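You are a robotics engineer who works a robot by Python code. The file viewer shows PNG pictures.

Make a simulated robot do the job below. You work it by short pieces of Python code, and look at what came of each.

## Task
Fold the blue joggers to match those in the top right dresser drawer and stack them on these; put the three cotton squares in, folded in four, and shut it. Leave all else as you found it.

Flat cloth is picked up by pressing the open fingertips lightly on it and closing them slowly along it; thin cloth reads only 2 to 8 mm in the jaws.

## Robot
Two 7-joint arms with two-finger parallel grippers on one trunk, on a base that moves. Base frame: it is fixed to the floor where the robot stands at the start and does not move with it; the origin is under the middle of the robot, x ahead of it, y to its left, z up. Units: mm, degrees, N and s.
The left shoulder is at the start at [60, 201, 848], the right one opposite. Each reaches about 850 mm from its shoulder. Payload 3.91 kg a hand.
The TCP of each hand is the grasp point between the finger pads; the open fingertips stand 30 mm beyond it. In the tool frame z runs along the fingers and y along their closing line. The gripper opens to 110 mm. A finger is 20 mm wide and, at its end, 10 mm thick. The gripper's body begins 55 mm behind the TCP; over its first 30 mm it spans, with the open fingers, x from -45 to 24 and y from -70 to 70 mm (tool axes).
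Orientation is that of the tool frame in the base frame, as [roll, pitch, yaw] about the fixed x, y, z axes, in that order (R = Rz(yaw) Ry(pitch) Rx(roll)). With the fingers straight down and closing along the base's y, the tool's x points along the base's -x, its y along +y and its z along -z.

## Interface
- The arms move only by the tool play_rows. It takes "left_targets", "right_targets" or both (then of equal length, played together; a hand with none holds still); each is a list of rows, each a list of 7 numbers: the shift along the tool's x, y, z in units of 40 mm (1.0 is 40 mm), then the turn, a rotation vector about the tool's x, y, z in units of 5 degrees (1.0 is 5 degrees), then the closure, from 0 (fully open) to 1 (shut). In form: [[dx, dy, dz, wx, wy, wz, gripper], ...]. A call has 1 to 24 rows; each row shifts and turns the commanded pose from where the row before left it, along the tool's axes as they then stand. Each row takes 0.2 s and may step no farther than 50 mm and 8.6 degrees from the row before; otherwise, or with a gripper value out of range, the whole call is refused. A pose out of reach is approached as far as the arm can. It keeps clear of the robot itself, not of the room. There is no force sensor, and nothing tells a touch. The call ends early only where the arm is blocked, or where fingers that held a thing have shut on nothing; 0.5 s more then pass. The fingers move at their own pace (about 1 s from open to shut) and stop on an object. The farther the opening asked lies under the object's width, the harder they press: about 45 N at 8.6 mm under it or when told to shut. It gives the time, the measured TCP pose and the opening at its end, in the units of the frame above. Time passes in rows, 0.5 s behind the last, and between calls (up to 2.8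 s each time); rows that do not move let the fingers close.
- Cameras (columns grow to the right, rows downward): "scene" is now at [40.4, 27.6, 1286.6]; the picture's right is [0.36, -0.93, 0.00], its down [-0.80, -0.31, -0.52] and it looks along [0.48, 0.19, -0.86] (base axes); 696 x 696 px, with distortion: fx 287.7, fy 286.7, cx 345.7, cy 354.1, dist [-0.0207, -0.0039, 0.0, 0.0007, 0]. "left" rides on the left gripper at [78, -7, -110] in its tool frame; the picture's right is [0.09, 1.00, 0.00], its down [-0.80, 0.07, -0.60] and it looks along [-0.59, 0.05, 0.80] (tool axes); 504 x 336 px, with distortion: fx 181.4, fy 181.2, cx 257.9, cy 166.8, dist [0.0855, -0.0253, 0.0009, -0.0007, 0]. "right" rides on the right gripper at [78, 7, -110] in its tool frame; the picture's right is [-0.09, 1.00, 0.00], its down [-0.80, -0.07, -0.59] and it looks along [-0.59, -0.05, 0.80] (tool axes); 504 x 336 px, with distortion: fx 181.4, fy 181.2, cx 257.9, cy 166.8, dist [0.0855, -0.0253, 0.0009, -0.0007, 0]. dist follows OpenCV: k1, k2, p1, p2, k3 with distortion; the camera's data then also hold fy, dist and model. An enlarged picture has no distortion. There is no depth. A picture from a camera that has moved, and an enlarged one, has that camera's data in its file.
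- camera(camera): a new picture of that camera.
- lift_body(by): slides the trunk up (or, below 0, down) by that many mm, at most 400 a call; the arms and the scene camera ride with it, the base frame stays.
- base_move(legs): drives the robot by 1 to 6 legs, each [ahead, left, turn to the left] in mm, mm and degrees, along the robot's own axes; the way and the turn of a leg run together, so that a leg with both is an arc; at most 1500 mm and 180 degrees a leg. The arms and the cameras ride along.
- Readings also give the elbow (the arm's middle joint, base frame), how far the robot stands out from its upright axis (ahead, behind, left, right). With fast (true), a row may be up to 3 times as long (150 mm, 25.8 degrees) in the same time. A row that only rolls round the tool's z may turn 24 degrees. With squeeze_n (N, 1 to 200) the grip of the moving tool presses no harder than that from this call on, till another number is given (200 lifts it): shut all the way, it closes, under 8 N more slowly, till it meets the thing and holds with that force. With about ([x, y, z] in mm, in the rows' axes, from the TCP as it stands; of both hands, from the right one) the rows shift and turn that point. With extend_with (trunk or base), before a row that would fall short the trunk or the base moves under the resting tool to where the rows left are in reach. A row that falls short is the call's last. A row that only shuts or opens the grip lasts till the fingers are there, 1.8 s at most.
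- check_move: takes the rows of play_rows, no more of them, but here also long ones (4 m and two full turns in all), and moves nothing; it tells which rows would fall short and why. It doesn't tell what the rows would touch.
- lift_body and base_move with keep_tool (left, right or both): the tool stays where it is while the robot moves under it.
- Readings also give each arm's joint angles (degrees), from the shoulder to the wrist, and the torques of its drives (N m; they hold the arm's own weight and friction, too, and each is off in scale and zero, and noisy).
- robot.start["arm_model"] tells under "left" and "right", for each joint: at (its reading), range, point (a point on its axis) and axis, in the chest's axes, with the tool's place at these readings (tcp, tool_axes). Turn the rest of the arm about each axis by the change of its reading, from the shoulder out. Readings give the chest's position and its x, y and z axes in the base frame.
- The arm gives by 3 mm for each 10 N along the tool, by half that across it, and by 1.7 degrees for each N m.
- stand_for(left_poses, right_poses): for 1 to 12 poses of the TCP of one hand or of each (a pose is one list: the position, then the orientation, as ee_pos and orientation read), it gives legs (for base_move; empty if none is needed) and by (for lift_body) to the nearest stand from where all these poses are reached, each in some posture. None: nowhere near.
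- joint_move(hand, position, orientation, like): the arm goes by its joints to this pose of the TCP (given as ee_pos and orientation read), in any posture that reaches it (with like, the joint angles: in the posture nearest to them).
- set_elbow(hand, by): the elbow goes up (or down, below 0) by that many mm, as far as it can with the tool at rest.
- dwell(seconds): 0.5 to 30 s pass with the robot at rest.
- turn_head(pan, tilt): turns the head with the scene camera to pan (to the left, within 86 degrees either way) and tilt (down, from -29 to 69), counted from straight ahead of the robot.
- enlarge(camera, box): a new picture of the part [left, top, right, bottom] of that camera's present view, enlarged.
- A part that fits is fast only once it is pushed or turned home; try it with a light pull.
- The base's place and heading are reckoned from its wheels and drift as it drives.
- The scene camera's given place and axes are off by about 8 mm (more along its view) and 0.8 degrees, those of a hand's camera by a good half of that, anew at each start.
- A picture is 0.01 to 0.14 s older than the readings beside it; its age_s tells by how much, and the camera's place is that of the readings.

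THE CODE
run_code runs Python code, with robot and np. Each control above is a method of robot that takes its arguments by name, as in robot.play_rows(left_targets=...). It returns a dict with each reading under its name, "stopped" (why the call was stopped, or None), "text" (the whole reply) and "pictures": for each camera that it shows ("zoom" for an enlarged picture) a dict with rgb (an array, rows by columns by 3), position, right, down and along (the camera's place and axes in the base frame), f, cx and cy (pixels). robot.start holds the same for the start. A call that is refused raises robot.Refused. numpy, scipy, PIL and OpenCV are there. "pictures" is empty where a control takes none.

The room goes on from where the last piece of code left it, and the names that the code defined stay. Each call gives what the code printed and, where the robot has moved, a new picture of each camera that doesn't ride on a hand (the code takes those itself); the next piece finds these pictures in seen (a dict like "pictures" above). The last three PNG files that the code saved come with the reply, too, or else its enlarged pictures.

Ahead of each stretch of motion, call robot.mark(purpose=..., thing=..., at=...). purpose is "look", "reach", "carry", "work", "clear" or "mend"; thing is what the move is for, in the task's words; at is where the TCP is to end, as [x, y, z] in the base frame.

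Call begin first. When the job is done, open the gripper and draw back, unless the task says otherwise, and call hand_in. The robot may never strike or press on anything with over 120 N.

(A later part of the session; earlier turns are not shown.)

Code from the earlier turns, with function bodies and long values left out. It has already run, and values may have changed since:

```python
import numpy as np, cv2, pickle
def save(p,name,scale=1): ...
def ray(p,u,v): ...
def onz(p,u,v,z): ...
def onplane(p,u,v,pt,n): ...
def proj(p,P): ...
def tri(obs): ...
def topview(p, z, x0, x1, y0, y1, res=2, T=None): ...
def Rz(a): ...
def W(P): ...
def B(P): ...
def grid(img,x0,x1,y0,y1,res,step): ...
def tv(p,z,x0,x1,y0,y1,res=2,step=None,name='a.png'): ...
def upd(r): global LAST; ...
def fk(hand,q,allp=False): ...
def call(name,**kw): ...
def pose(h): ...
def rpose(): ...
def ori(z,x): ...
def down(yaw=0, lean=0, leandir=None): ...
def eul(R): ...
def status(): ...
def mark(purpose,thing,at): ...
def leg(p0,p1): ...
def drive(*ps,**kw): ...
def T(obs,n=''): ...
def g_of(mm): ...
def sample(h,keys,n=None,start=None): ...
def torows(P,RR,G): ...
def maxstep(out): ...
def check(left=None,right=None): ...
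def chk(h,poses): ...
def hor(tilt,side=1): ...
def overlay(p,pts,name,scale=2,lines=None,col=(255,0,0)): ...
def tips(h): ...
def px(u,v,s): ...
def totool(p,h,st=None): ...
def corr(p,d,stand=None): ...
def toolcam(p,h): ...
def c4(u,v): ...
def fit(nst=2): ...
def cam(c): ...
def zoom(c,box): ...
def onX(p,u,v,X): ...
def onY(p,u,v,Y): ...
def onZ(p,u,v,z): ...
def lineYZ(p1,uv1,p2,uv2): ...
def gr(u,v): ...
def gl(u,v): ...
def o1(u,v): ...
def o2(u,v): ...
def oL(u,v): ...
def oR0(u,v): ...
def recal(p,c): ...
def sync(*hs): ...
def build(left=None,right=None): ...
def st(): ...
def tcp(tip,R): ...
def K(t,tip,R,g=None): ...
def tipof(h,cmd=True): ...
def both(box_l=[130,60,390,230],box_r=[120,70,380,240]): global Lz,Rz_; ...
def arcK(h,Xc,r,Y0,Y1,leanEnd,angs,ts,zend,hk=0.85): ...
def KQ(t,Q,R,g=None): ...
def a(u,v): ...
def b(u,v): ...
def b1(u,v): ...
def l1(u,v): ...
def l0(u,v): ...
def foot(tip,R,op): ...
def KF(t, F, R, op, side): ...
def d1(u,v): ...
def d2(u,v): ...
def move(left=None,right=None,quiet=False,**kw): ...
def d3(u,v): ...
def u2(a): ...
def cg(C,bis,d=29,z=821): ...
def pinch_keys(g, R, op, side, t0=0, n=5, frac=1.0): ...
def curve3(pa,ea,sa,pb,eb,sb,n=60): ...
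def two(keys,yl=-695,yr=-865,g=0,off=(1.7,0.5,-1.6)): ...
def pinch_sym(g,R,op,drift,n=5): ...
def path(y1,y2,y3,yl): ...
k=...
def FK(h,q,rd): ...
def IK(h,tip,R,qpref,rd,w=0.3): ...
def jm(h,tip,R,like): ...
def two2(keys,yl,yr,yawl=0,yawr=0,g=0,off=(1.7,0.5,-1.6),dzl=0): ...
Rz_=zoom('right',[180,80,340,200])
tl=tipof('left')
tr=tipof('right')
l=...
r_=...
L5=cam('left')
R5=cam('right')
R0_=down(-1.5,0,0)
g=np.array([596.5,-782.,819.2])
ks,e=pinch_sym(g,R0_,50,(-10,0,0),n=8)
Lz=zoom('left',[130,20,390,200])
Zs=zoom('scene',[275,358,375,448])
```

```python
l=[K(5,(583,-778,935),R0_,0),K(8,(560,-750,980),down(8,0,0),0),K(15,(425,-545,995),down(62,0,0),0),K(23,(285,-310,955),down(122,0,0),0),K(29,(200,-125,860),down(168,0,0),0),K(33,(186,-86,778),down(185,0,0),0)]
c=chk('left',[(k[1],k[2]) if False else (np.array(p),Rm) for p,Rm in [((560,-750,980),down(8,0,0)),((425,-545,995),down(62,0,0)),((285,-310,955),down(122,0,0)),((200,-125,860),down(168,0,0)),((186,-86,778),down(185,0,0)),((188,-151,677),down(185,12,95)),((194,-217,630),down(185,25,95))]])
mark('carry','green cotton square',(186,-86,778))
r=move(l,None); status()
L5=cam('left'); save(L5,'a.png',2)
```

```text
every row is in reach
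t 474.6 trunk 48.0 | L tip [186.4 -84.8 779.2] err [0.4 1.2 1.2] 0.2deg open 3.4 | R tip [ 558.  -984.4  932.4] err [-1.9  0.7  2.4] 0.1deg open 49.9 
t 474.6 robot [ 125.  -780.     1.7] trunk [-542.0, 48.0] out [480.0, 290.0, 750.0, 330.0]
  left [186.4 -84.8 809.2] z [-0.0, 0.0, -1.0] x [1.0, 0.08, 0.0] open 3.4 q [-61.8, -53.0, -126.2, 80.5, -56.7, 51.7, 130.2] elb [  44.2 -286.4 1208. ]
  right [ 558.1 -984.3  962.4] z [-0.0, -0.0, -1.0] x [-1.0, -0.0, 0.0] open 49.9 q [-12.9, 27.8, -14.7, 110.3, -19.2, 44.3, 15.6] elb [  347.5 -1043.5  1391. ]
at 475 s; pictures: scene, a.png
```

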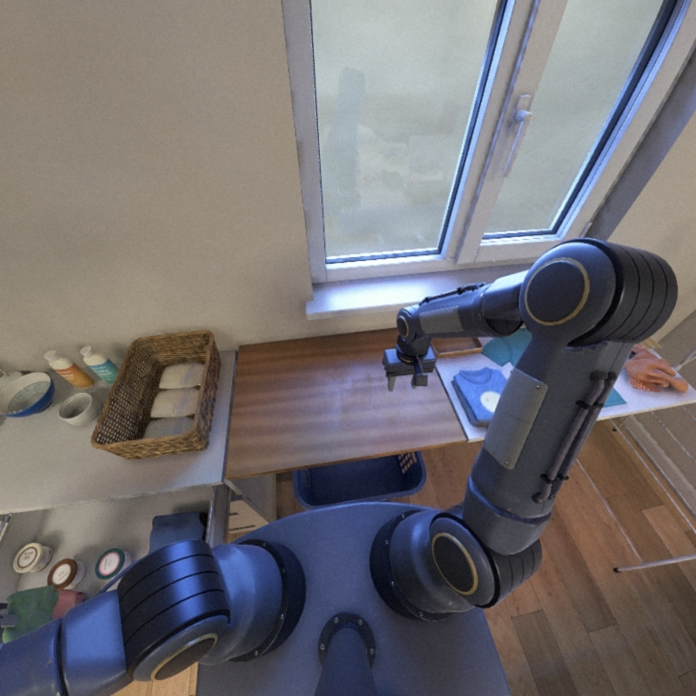

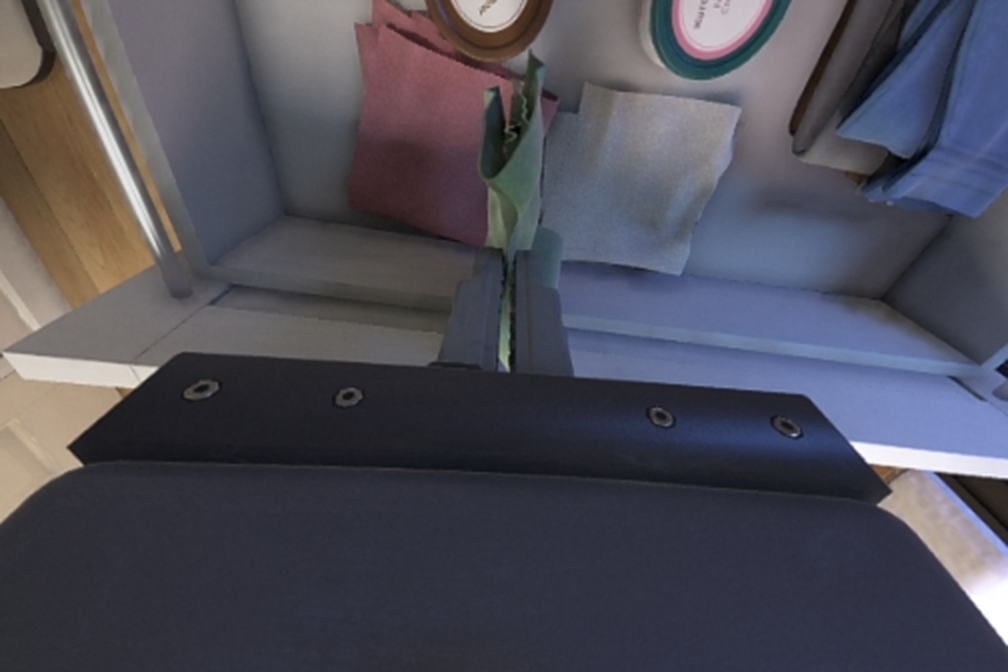

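```python
Zd=zoom('scene',[0,565,100,665]); save(Zd,'a.png',1.2)
Lz=zoom('left',[210,15,330,165]); save(Lz,'b.png',2)
Y_=185
l=[K(3,(186,-100,730),down(Y_,2,95),0),K(7,(188,-153,677),down(Y_,12,95),0),K(11,(191,-199,641),down(Y_,21,95),0),K(14,(193,-217,630),down(Y_,25,95),0)]
c=check(l,None)
```

```text
{'left': (np.float64(21.4), np.float64(3.0))}
left hand would fall short: row 9, 10, 11, 12, 13, 14 (row 9: joint 2, 7 at its end (1 is at the shoulder); short by 7.0 mm and 1.0 degrees; another posture of the arm reaches the last pose; with extend_with the robot looks for a place from which the rows are in reach)
at 476 s; pictures: scene, a.png, b.png
```

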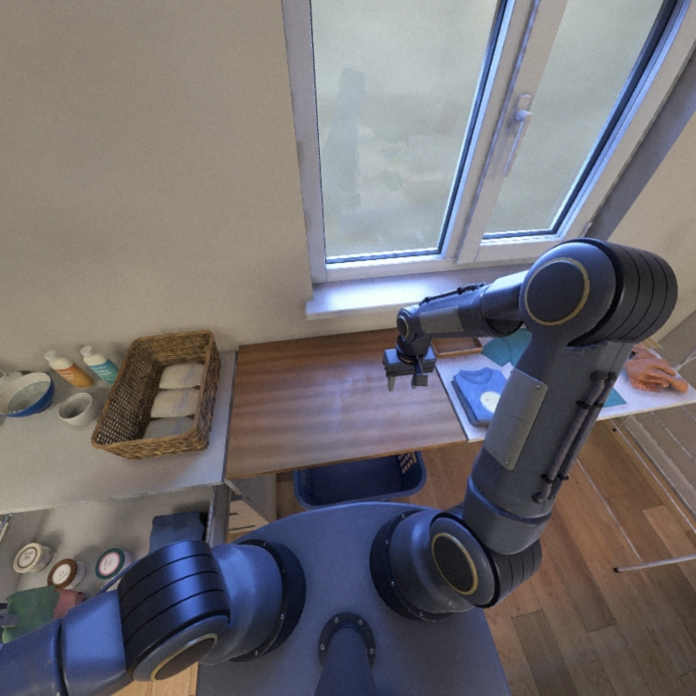

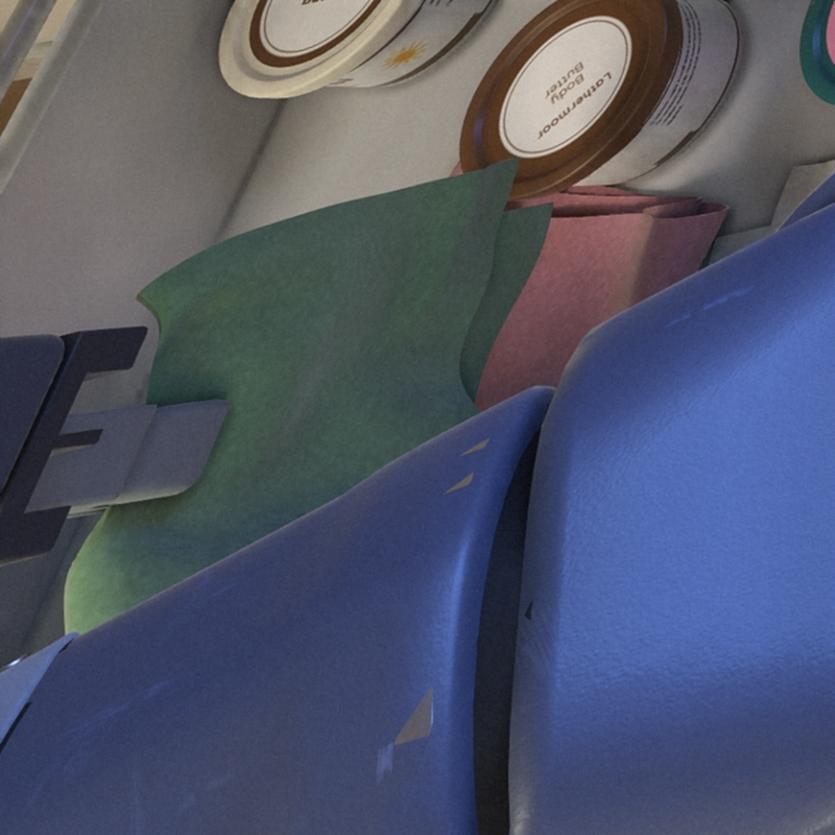

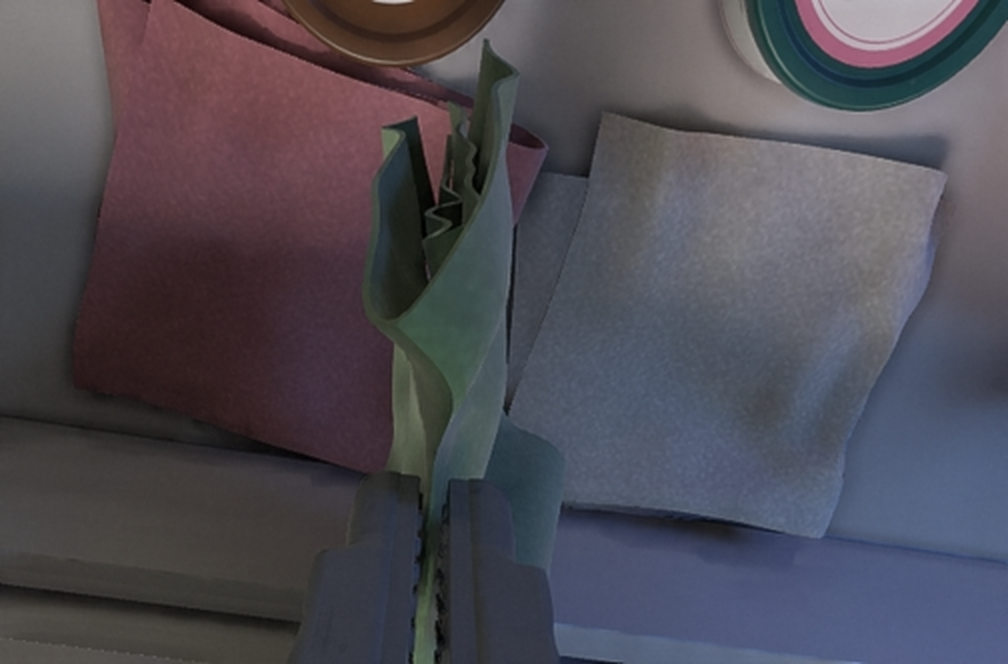

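```python
Y_=171
l=[K(5,(182,-225,775),down(176,0,0),0),K(7,(180,-256,757),down(Y_,0,0),0),K(9,(180,-245,734),down(Y_,3,-90),0),K(13,(184,-193,682),down(Y_,12,-90),0),K(17,(190,-150,642),down(Y_,21,-90),0),K(20,(193,-132,626),down(Y_,25,-90),0)]
c=check(l,None)
if 'every row' in c['text']:
    mark('carry','green cotton square',(193,-132,626))
    r=move(l,None); status()
    L5=cam('left'); save(L5,'a.png',2)
    tv(L5,618,90,290,-280,-40,0.35,20,'b.png')
```

```text
{'left': (np.float64(33.6), np.float64(2.6))}
every row is in reach
t 480.3 trunk 48.0 | L tip [ 193.  -130.5  627.5] err [0.  1.5 1.5] 0.1deg open 3.4 | R tip [ 558.2 -984.3  932.4] err [-1.8  0.7  2.4] 0.2deg open 49.9 
t 480.3 robot [ 125.  -780.     1.7] trunk [-542.0, 48.0] out [480.0, 290.0, 800.0, 330.0]
  left [ 193.  -117.8  654.7] z [-0.0, -0.42, -0.91] x [0.99, -0.14, 0.06] open 3.4 q [-75.4, -82.4, -126.2, 44.9, -56.3, 76.2, 101.5] elb [  87.2 -258.5 1029. ]
  right [ 558.2 -984.3  962.4] z [-0.0, -0.0, -1.0] x [-1.0, 0.0, 0.0] open 49.9 q [-12.9, 27.7, -14.7, 110.3, -19.2, 44.4, 15.6] elb [  347.5 -1043.5  1391. ]
at 480 s; pictures: scene, a.png, b.png
```

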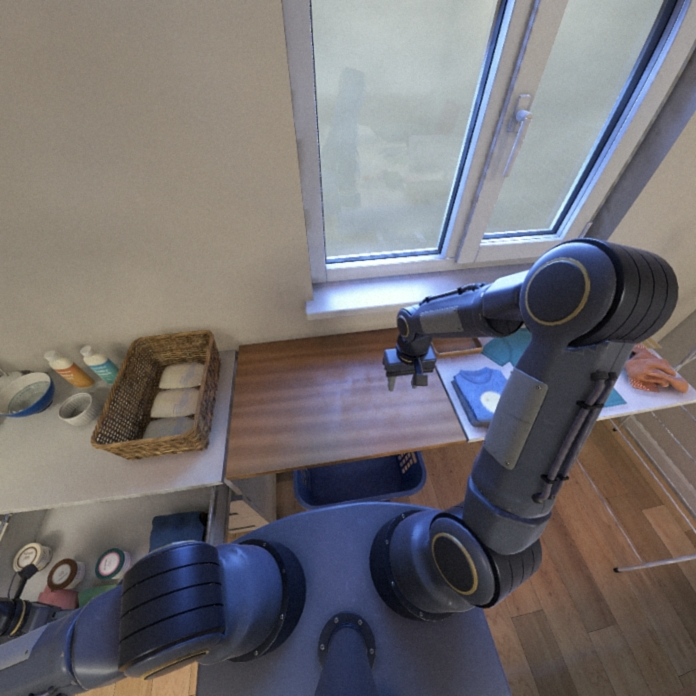

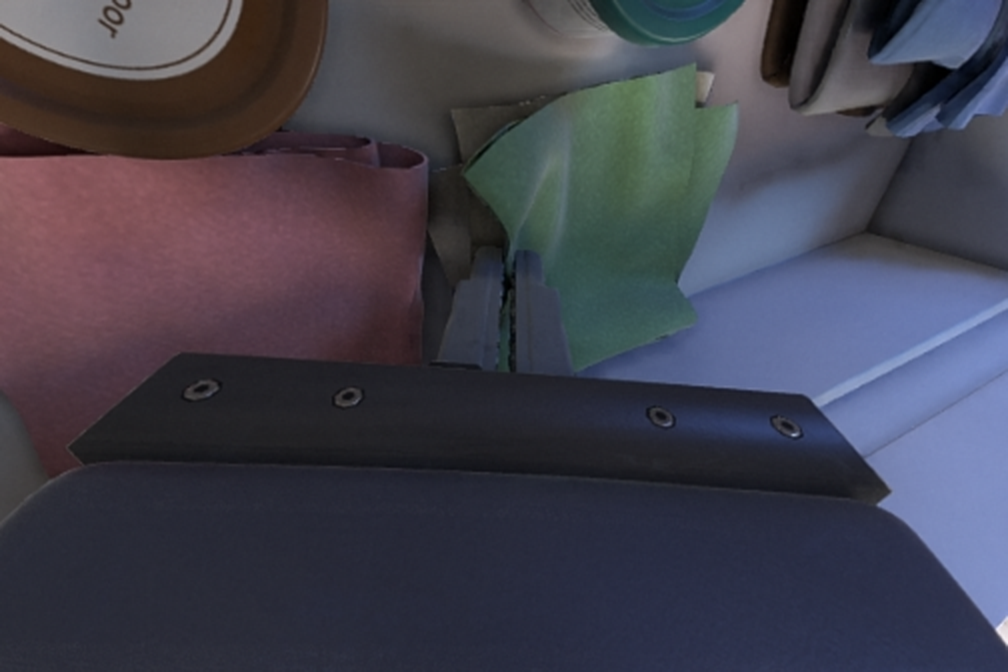

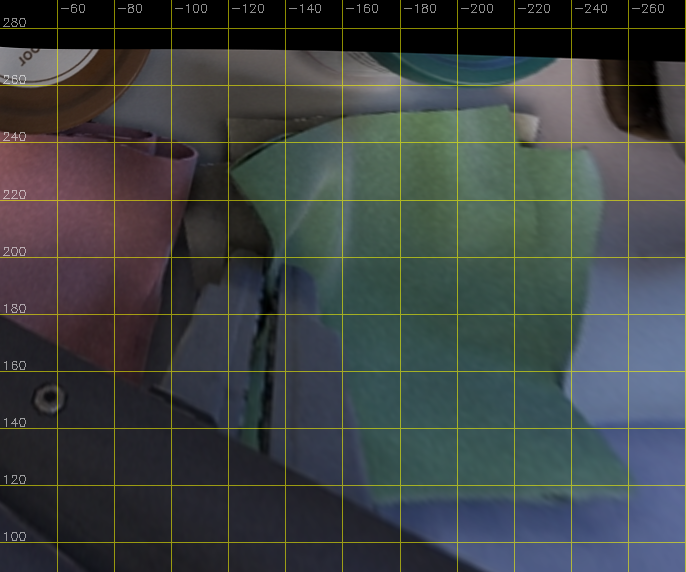

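```python
Rl=down(Y_,24,-90)
l=[K(1,(193,-127,628),Rl,14),K(3,(193,-116,634),Rl,28),K(5,(193,-98,651),down(Y_,21,-90),30),K(9,(198,-110,725),down(Y_,10,-90),30),K(12,(210,-150,800),down(Y_,0,-90),30)]
c=check(l,None)
if 'every row' in c['text']:
    mark('clear','green cotton square',(210,-150,800))
    r=move(l,None); status()
    L5=cam('left'); save(L5,'c.png',2)
    Lz=zoom('left',[190,10,370,150]); save(Lz,'a.png',2); Ln1=Lz
    tv(L5,616,90,290,-280,80,0.4,20,'b.png')
```

```text
{'left': (np.float64(35.8), np.float64(3.9))}
every row is in reach
t 483.2 trunk 48.0 | L tip [ 210.  -148.5  800.9] err [0.  1.4 0.9] 0.2deg open 28.3 | R tip [ 557.9 -984.1  932.5] err [-2.   0.9  2.5] 0.1deg open 49.9 
t 483.2 robot [ 125.  -780.     1.7] trunk [-542.0, 48.0] out [480.0, 290.0, 690.0, 330.0]
  left [ 210.  -148.6  830.9] z [-0.0, 0.0, -1.0] x [0.99, -0.16, -0.0] open 28.3 q [-56.1, -47.6, -119.8, 97.1, -63.2, 49.0, 129.5] elb [  33.3 -307.3 1241. ]
  right [ 558.  -984.1  962.5] z [-0.0, -0.0, -1.0] x [-1.0, -0.0, 0.0] open 49.9 q [-13.0, 27.8, -14.7, 110.3, -19.2, 44.4, 15.6] elb [  347.5 -1043.5  1391. ]
at 483 s; pictures: scene, c.png, a.png, b.png
```

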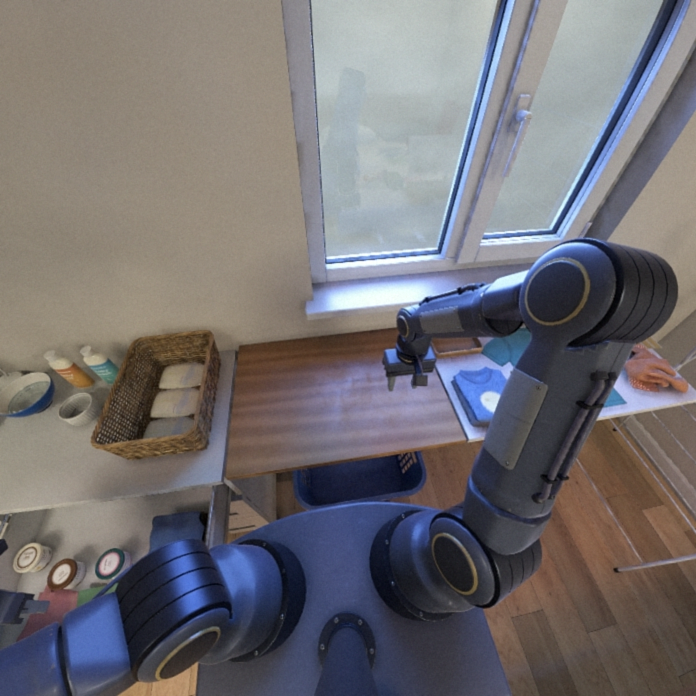

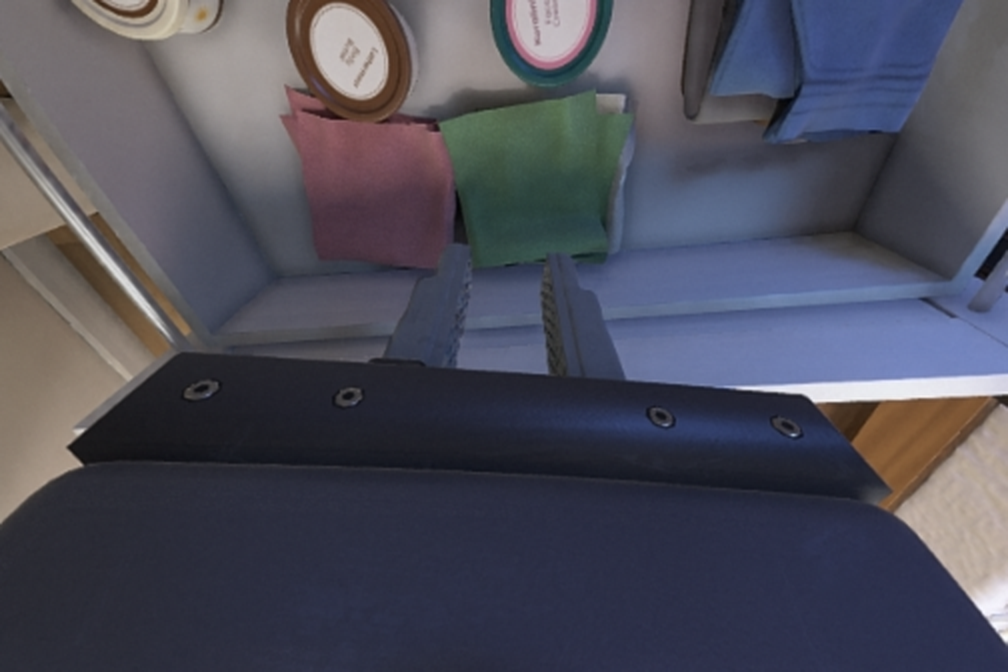

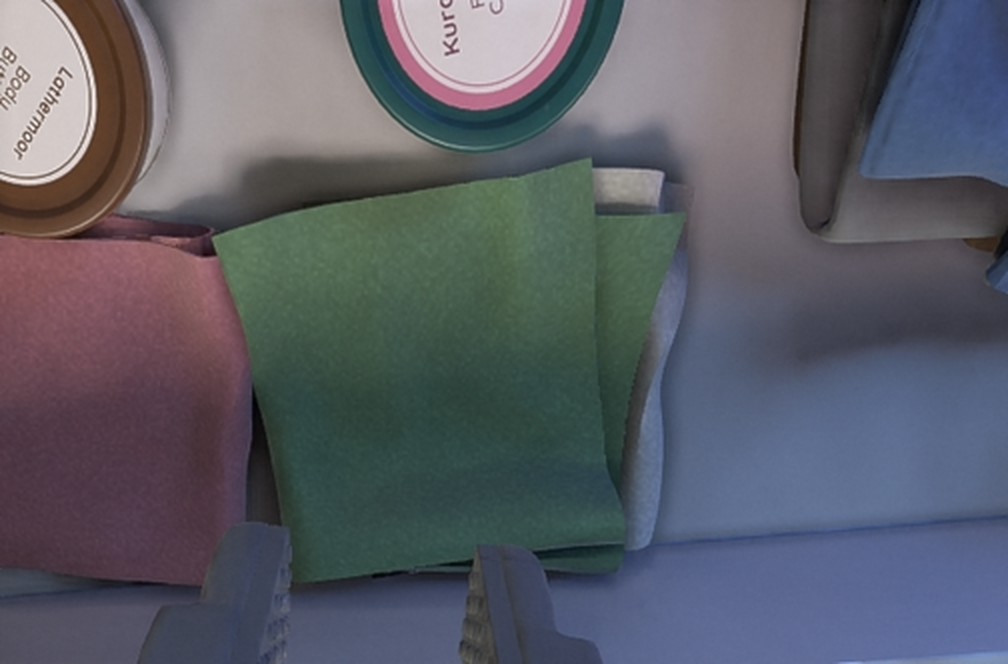

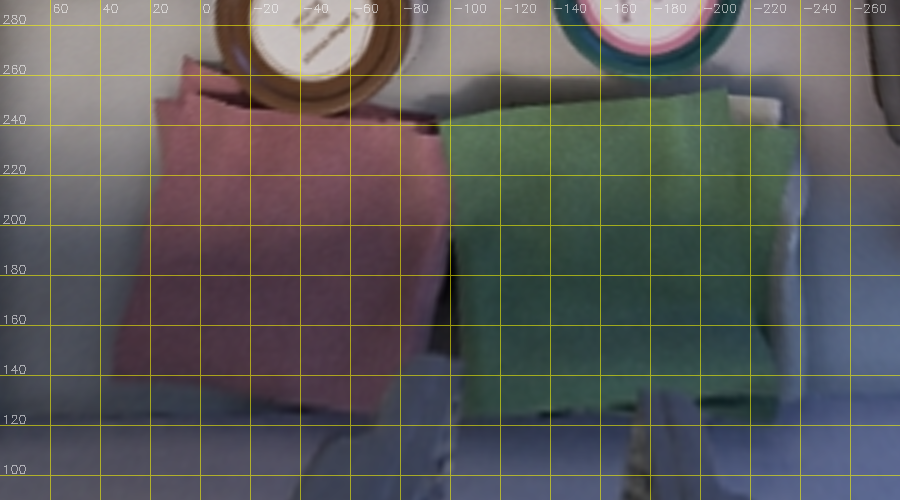

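```python
for u,v in [(700,387),(1005,377)]: print('panel top inner',onZ(L5,*px(u,v,2),773))
for u,v in [(830,402),(1005,397)]: print('panel top outer',onZ(L5,*px(u,v,2),773))
for yw in (180,150,0):
  for ln in (35,50):
    print(yw,ln,end=' '); y1=171+(yw-171)*0.6
    chk('left',[((110,-220,830),down(y1,10,0)),((35,-280,790),down(yw,ln*0.7,0)),((55,-295,705),down(yw,ln,0)),((240,-291,705),down(yw,ln,0)),((420,-287,705),down(yw,ln,0)),((340,-300,800),down(yw,ln*0.6,0))])
```

```text
panel top inner [ 112.5 -257.1  773. ]
panel top inner [ 113.1 -419.9  773. ]
panel top outer [  96.4 -335.5  773. ]
panel top outer [  96.5 -430.9  773. ]
180 35 every row is in reach
180 50 every row is in reach
150 35 every row is in reach
150 50 every row is in reach
0 35 every row is in reach
0 50 every row is in reach
at 483 s; pictures: scene
```

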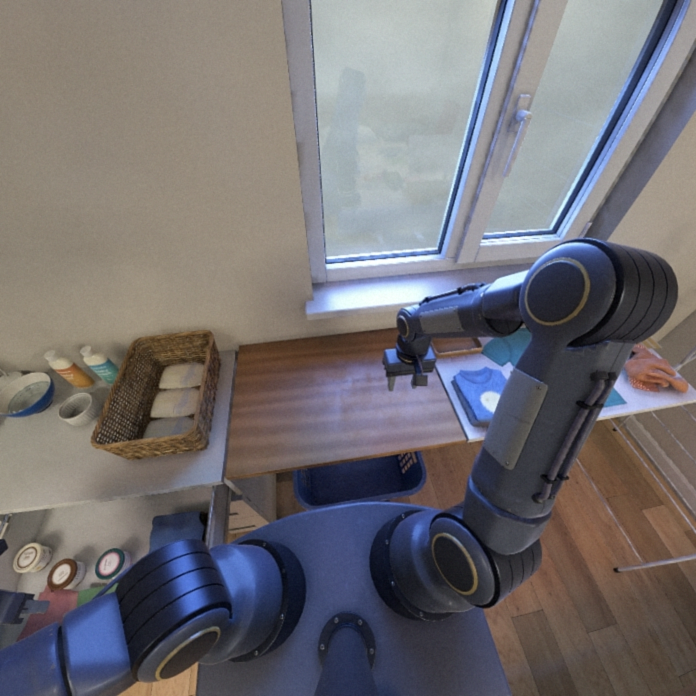

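```python
Rp=down(178,45,1.4)
l=[K(4,(120,-215,822),down(174,14,0),16),K(8,(52,-275,800),down(177,32,1),0),K(13,(62,-295,708),Rp,0)]
c=check(l,None)
if 'every row' in c['text']:
    mark('reach','top right dresser drawer',(62,-295,708))
    r=move(l,None); status()
    L5=cam('left'); save(L5,'a.png',2)
```

```text
{'left': (np.float64(35.1), np.float64(5.0))}
every row is in reach
t 486.4 trunk 48.0 | L tip [  61.7 -294.1  709.2] err [-0.2  1.   1.3] 0.4deg open 0.0 | R tip [ 557.3 -984.9  932.7] err [-2.7  0.1  2.7] 0.2deg open 49.9 
t 486.4 robot [ 125.  -780.     1.7] trunk [-542.0, 48.0] out [480.0, 330.0, 540.0, 330.0]
  left [  40.6 -294.5  730.5] z [0.7, 0.01, -0.71] x [0.71, -0.05, 0.7] open 0.0 q [-13.9, -81.9, -120.6, 91.2, -22.6, 49.5, 51.9] elb [-146.4 -493.3 1116. ]
  right [ 557.3 -984.9  962.7] z [-0.0, -0.0, -1.0] x [-1.0, 0.0, 0.0] open 49.9 q [-13.6, 27.9, -15.6, 110.3, -18.6, 44.2, 15.1] elb [  348.1 -1041.4  1392. ]
at 486 s; pictures: scene, a.png
```

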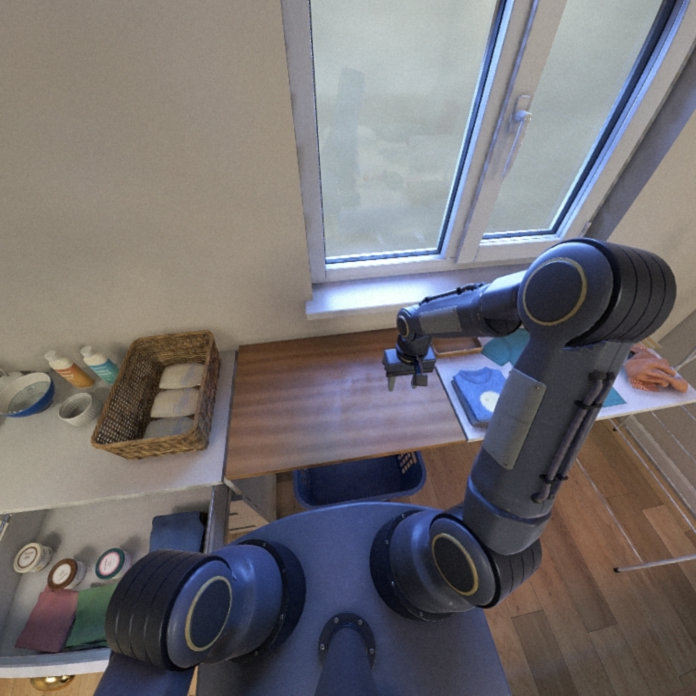

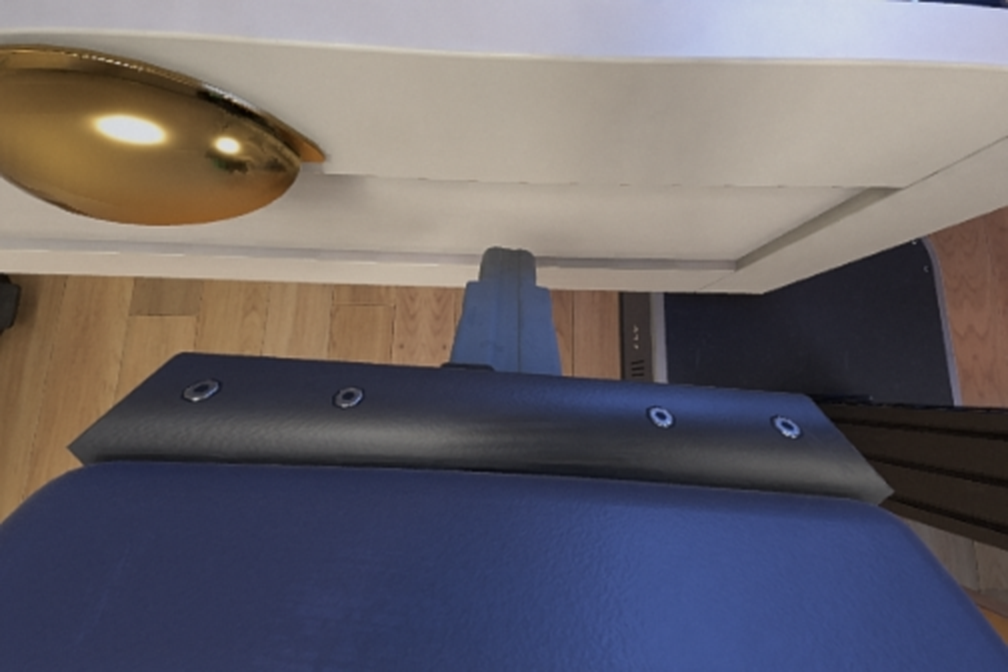

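```python
Zd=zoom('scene',[0,490,220,696]); save(Zd,'c.png',1.3)
nD=u2(1.4); P0=np.array([82.,-295,740])
l=[K(3,P0-4*nD,Rp,0),K(6,P0+14*nD,Rp,0),K(14,P0+165*nD,Rp,0),K(24,P0+318*nD,Rp,0)]
c=check(l,None)
if 'every row' in c['text']:
    mark('work','top right dresser drawer',P0+318*nD)
    r=move(l,None); status()
    L5=cam('left'); save(L5,'a.png',2)
```

```text
{'left': (np.float64(22.3), np.float64(0.0))}
every row is in reach
t 491.6 trunk 48.0 | L tip [ 397.9 -285.7  740.6] err [-1.9  1.6  0.7] 0.3deg open 0.0 | R tip [ 557.7 -984.4  932.5] err [-2.2  0.7  2.5] 0.2deg open 49.9 
t 491.6 robot [ 125.  -780.     1.7] trunk [-542.0, 48.0] out [480.0, 290.0, 570.0, 330.0]
  left [ 376.8 -286.2  761.9] z [0.7, 0.02, -0.71] x [0.71, -0.04, 0.7] open 0.0 q [-58.9, -67.2, -127.6, 115.8, -5.9, -2.0, 74.9] elb [  11.5 -285.  1128. ]
  right [ 557.8 -984.3  962.5] z [-0.0, -0.0, -1.0] x [-1.0, 0.0, 0.0] open 49.9 q [-13.7, 27.7, -15.6, 110.3, -18.7, 44.4, 15.1] elb [  346.6 -1041.5  1391. ]
at 492 s; pictures: scene, c.png, a.png
```

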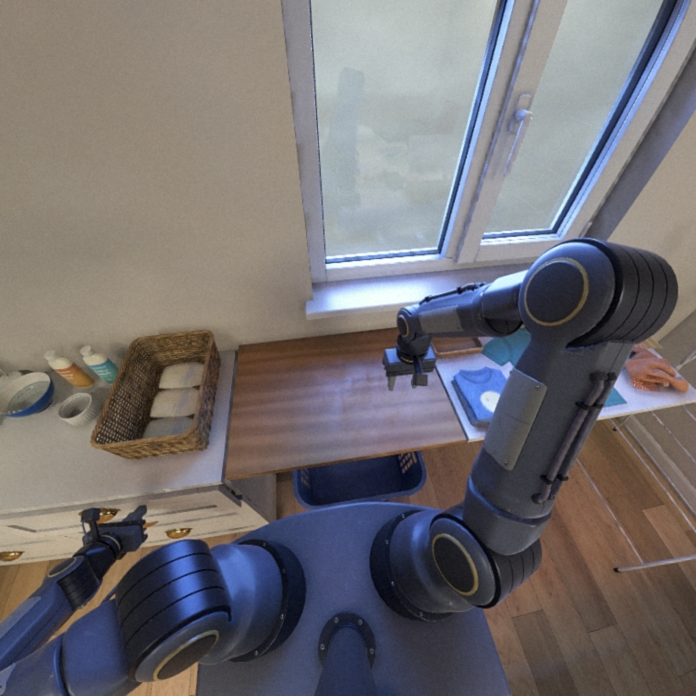

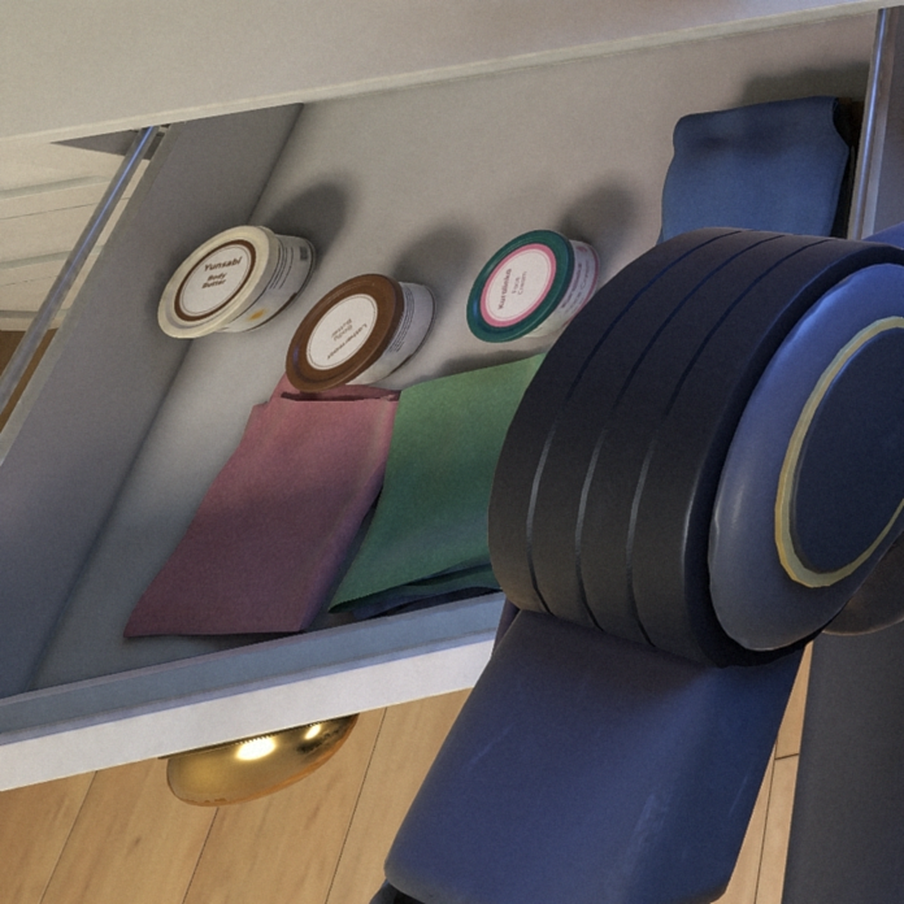

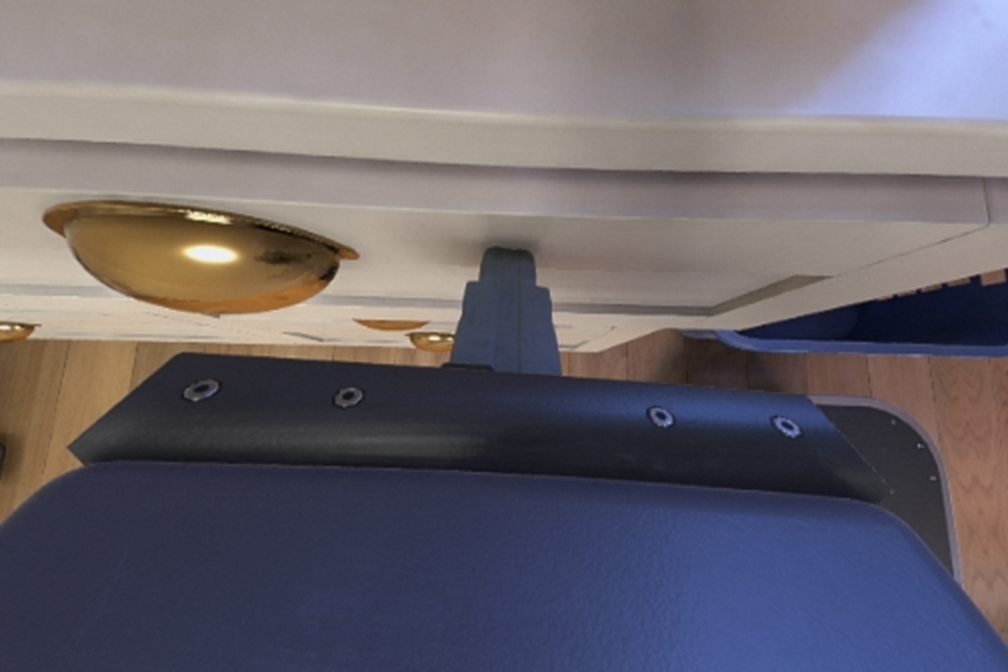

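```python
P=tipof('left').copy()
mark('work','top right dresser drawer',P+25*nD)
for d_,n_rows in [(19,5),(24,2),(28,2),(32,2)]:
    r=move([K(n_rows,P+d_*nD,Rp,0)],None)
    lag=(tipof('left')-tipof('left',False))@nD
    print(d_,round(lag,1))
    if lag>4.0: break
L5=cam('left'); save(L5,'a.png',2)
```

```text
t 492.8 trunk 48.0 | L tip [ 418.4 -285.7  740.9] err [-0.5  1.1  1. ] 0.2deg open 0.0 | R tip [ 558.1 -984.4  932.4] err [-1.9  0.6  2.4] 0.2deg open 49.9 
19 0.5
t 493.7 trunk 48.0 | L tip [ 422.8 -285.4  740.2] err [-1.1  1.3  0.3] 0.2deg open 0.0 | R tip [ 557.9 -984.3  932.4] err [-2.   0.8  2.4] 0.2deg open 49.9 
24 1.1
t 494.2 trunk 48.0 | L tip [ 422.8 -285.4  740.3] err [-4.9  1.2  0.5] 0.5deg open 0.0 | R tip [ 557.3 -984.4  932.7] err [-2.6  0.6  2.7] 0.1deg open 49.9 
28 5.0
at 494 s; pictures: scene, a.png
```

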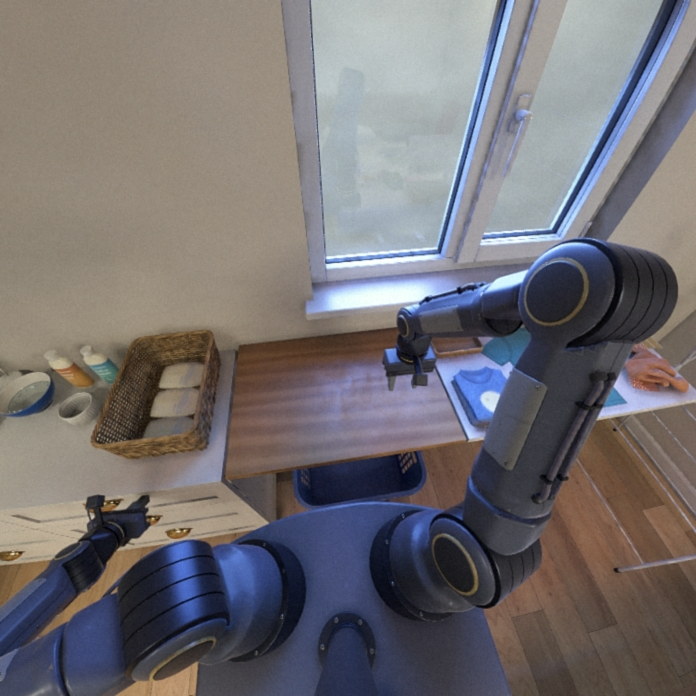

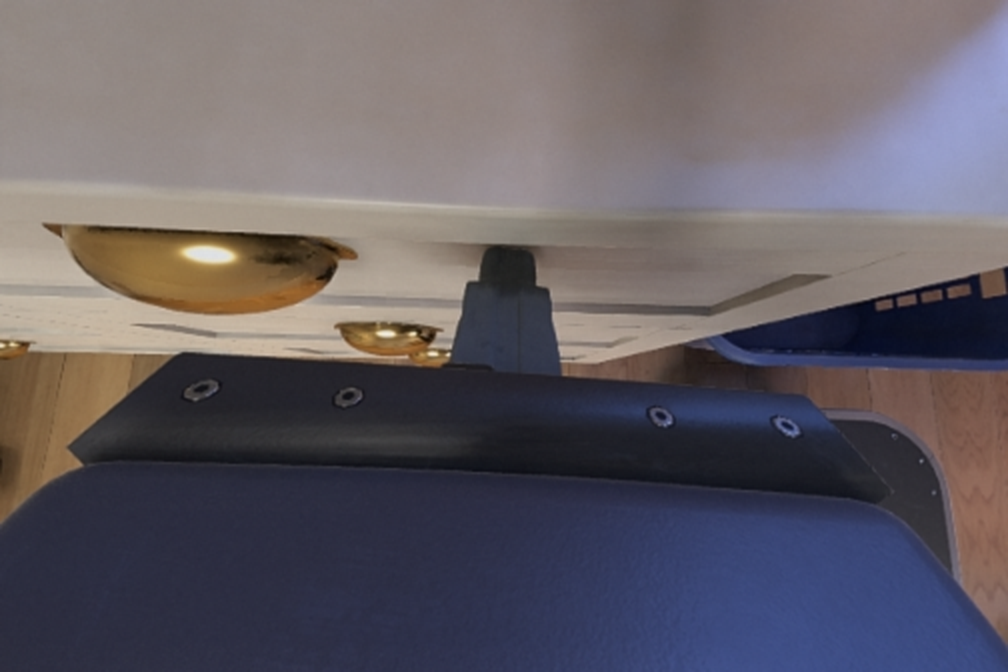

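```python
P=tipof('left').copy()
l=[K(2,P-22*nD,Rp,0),K(8,P-150*nD+[0,0,40],Rp,80)]
mark('clear','top right dresser drawer',P-150*nD+[0,0,40])
r=move(l,None); status()
L5=cam('left'); save(L5,'a.png',2)
Zd=zoom('scene',[0,440,290,600]); save(Zd,'b.png',1.4)
Zt=zoom('scene',[400,290,696,470]); save(Zt,'c.png',1.4)
```

```text
t 496.9 trunk 48.0 | L tip [ 277.8 -288.6  780.7] err [-0.   1.6  0.8] 0.2deg open 79.8 | R tip [ 557.6 -984.5  932.5] err [-2.3  0.5  2.5] 0.2deg open 49.9 
t 496.9 robot [ 125.  -780.     1.7] trunk [-542.0, 48.0] out [480.0, 290.0, 540.0, 330.0]
  left [ 256.7 -289.1  802. ] z [0.7, 0.02, -0.71] x [0.71, -0.04, 0.7] open 79.8 q [-32.8, -64.6, -119.8, 119.8, -13.0, 15.4, 70.6] elb [ -82.6 -378.5 1177. ]
  right [ 557.7 -984.5  962.5] z [-0.0, -0.0, -1.0] x [-1.0, 0.0, 0.0] open 49.9 q [-13.6, 27.8, -15.6, 110.3, -18.7, 44.3, 15.1] elb [  347.4 -1042.1  1391. ]
at 497 s; pictures: scene, a.png, b.png, c.png
```

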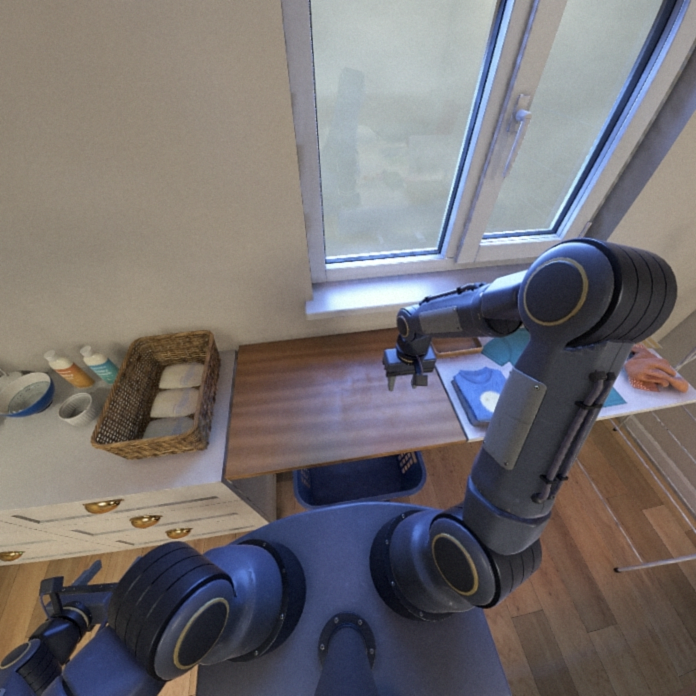

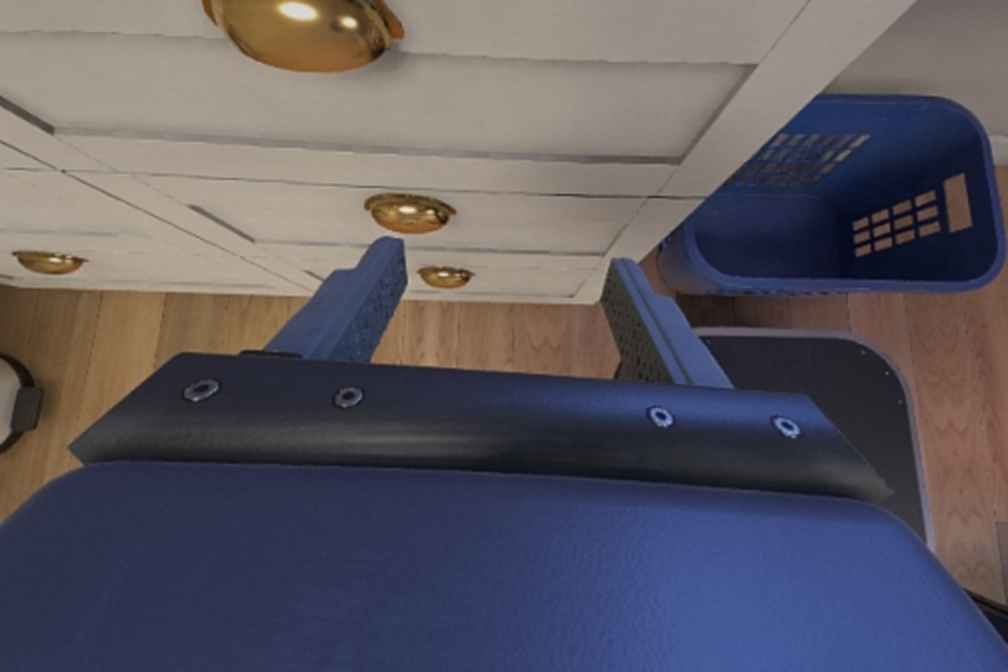

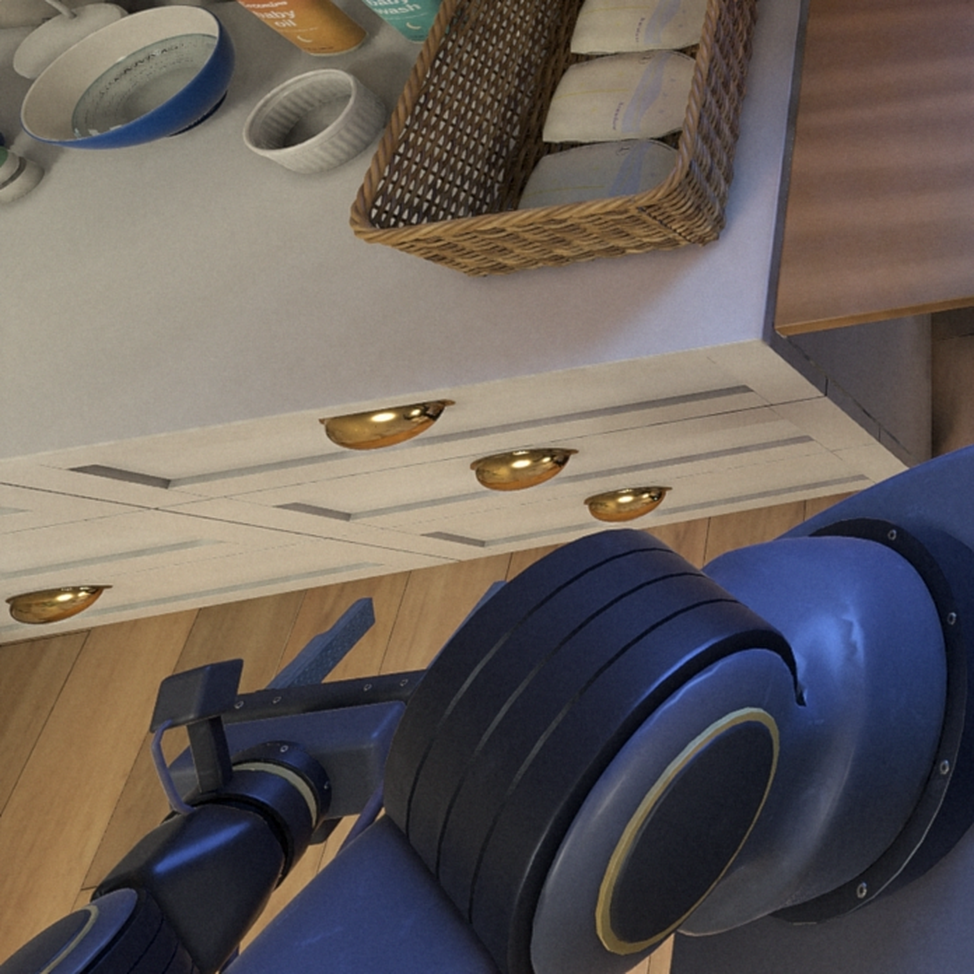

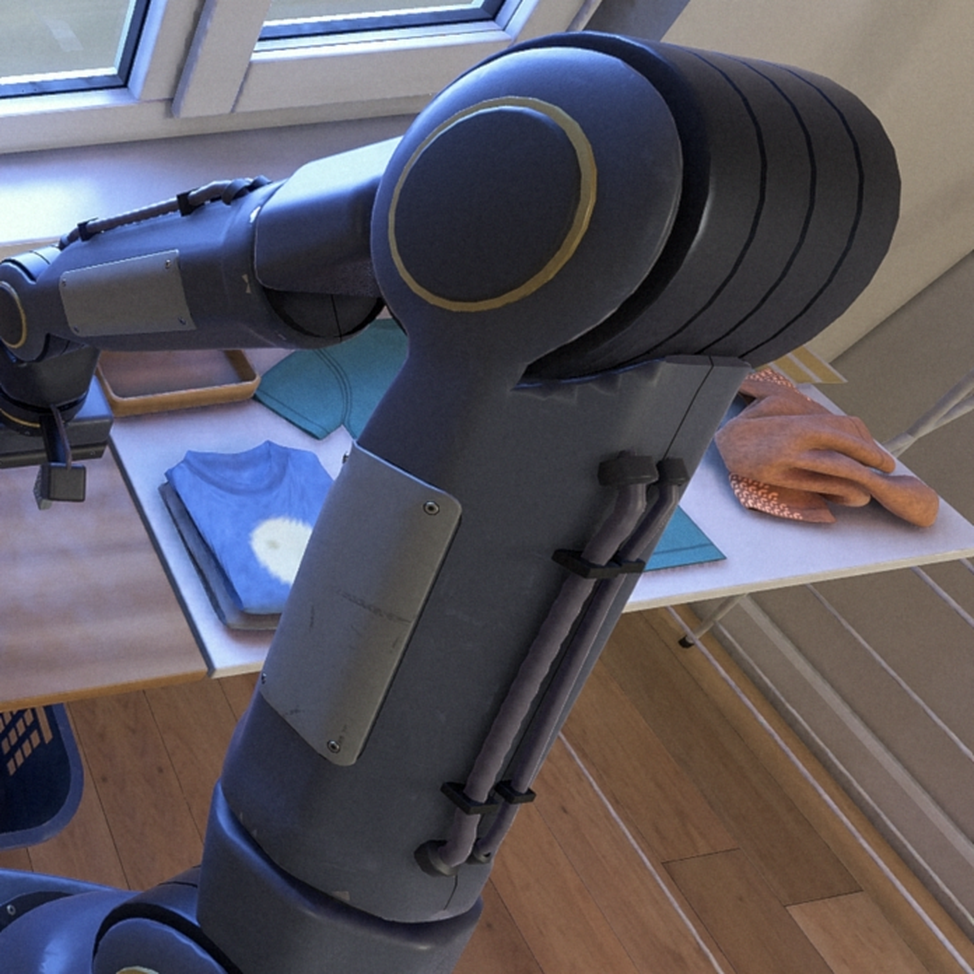

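Request:
hand_in()

```text
Handed in.
```

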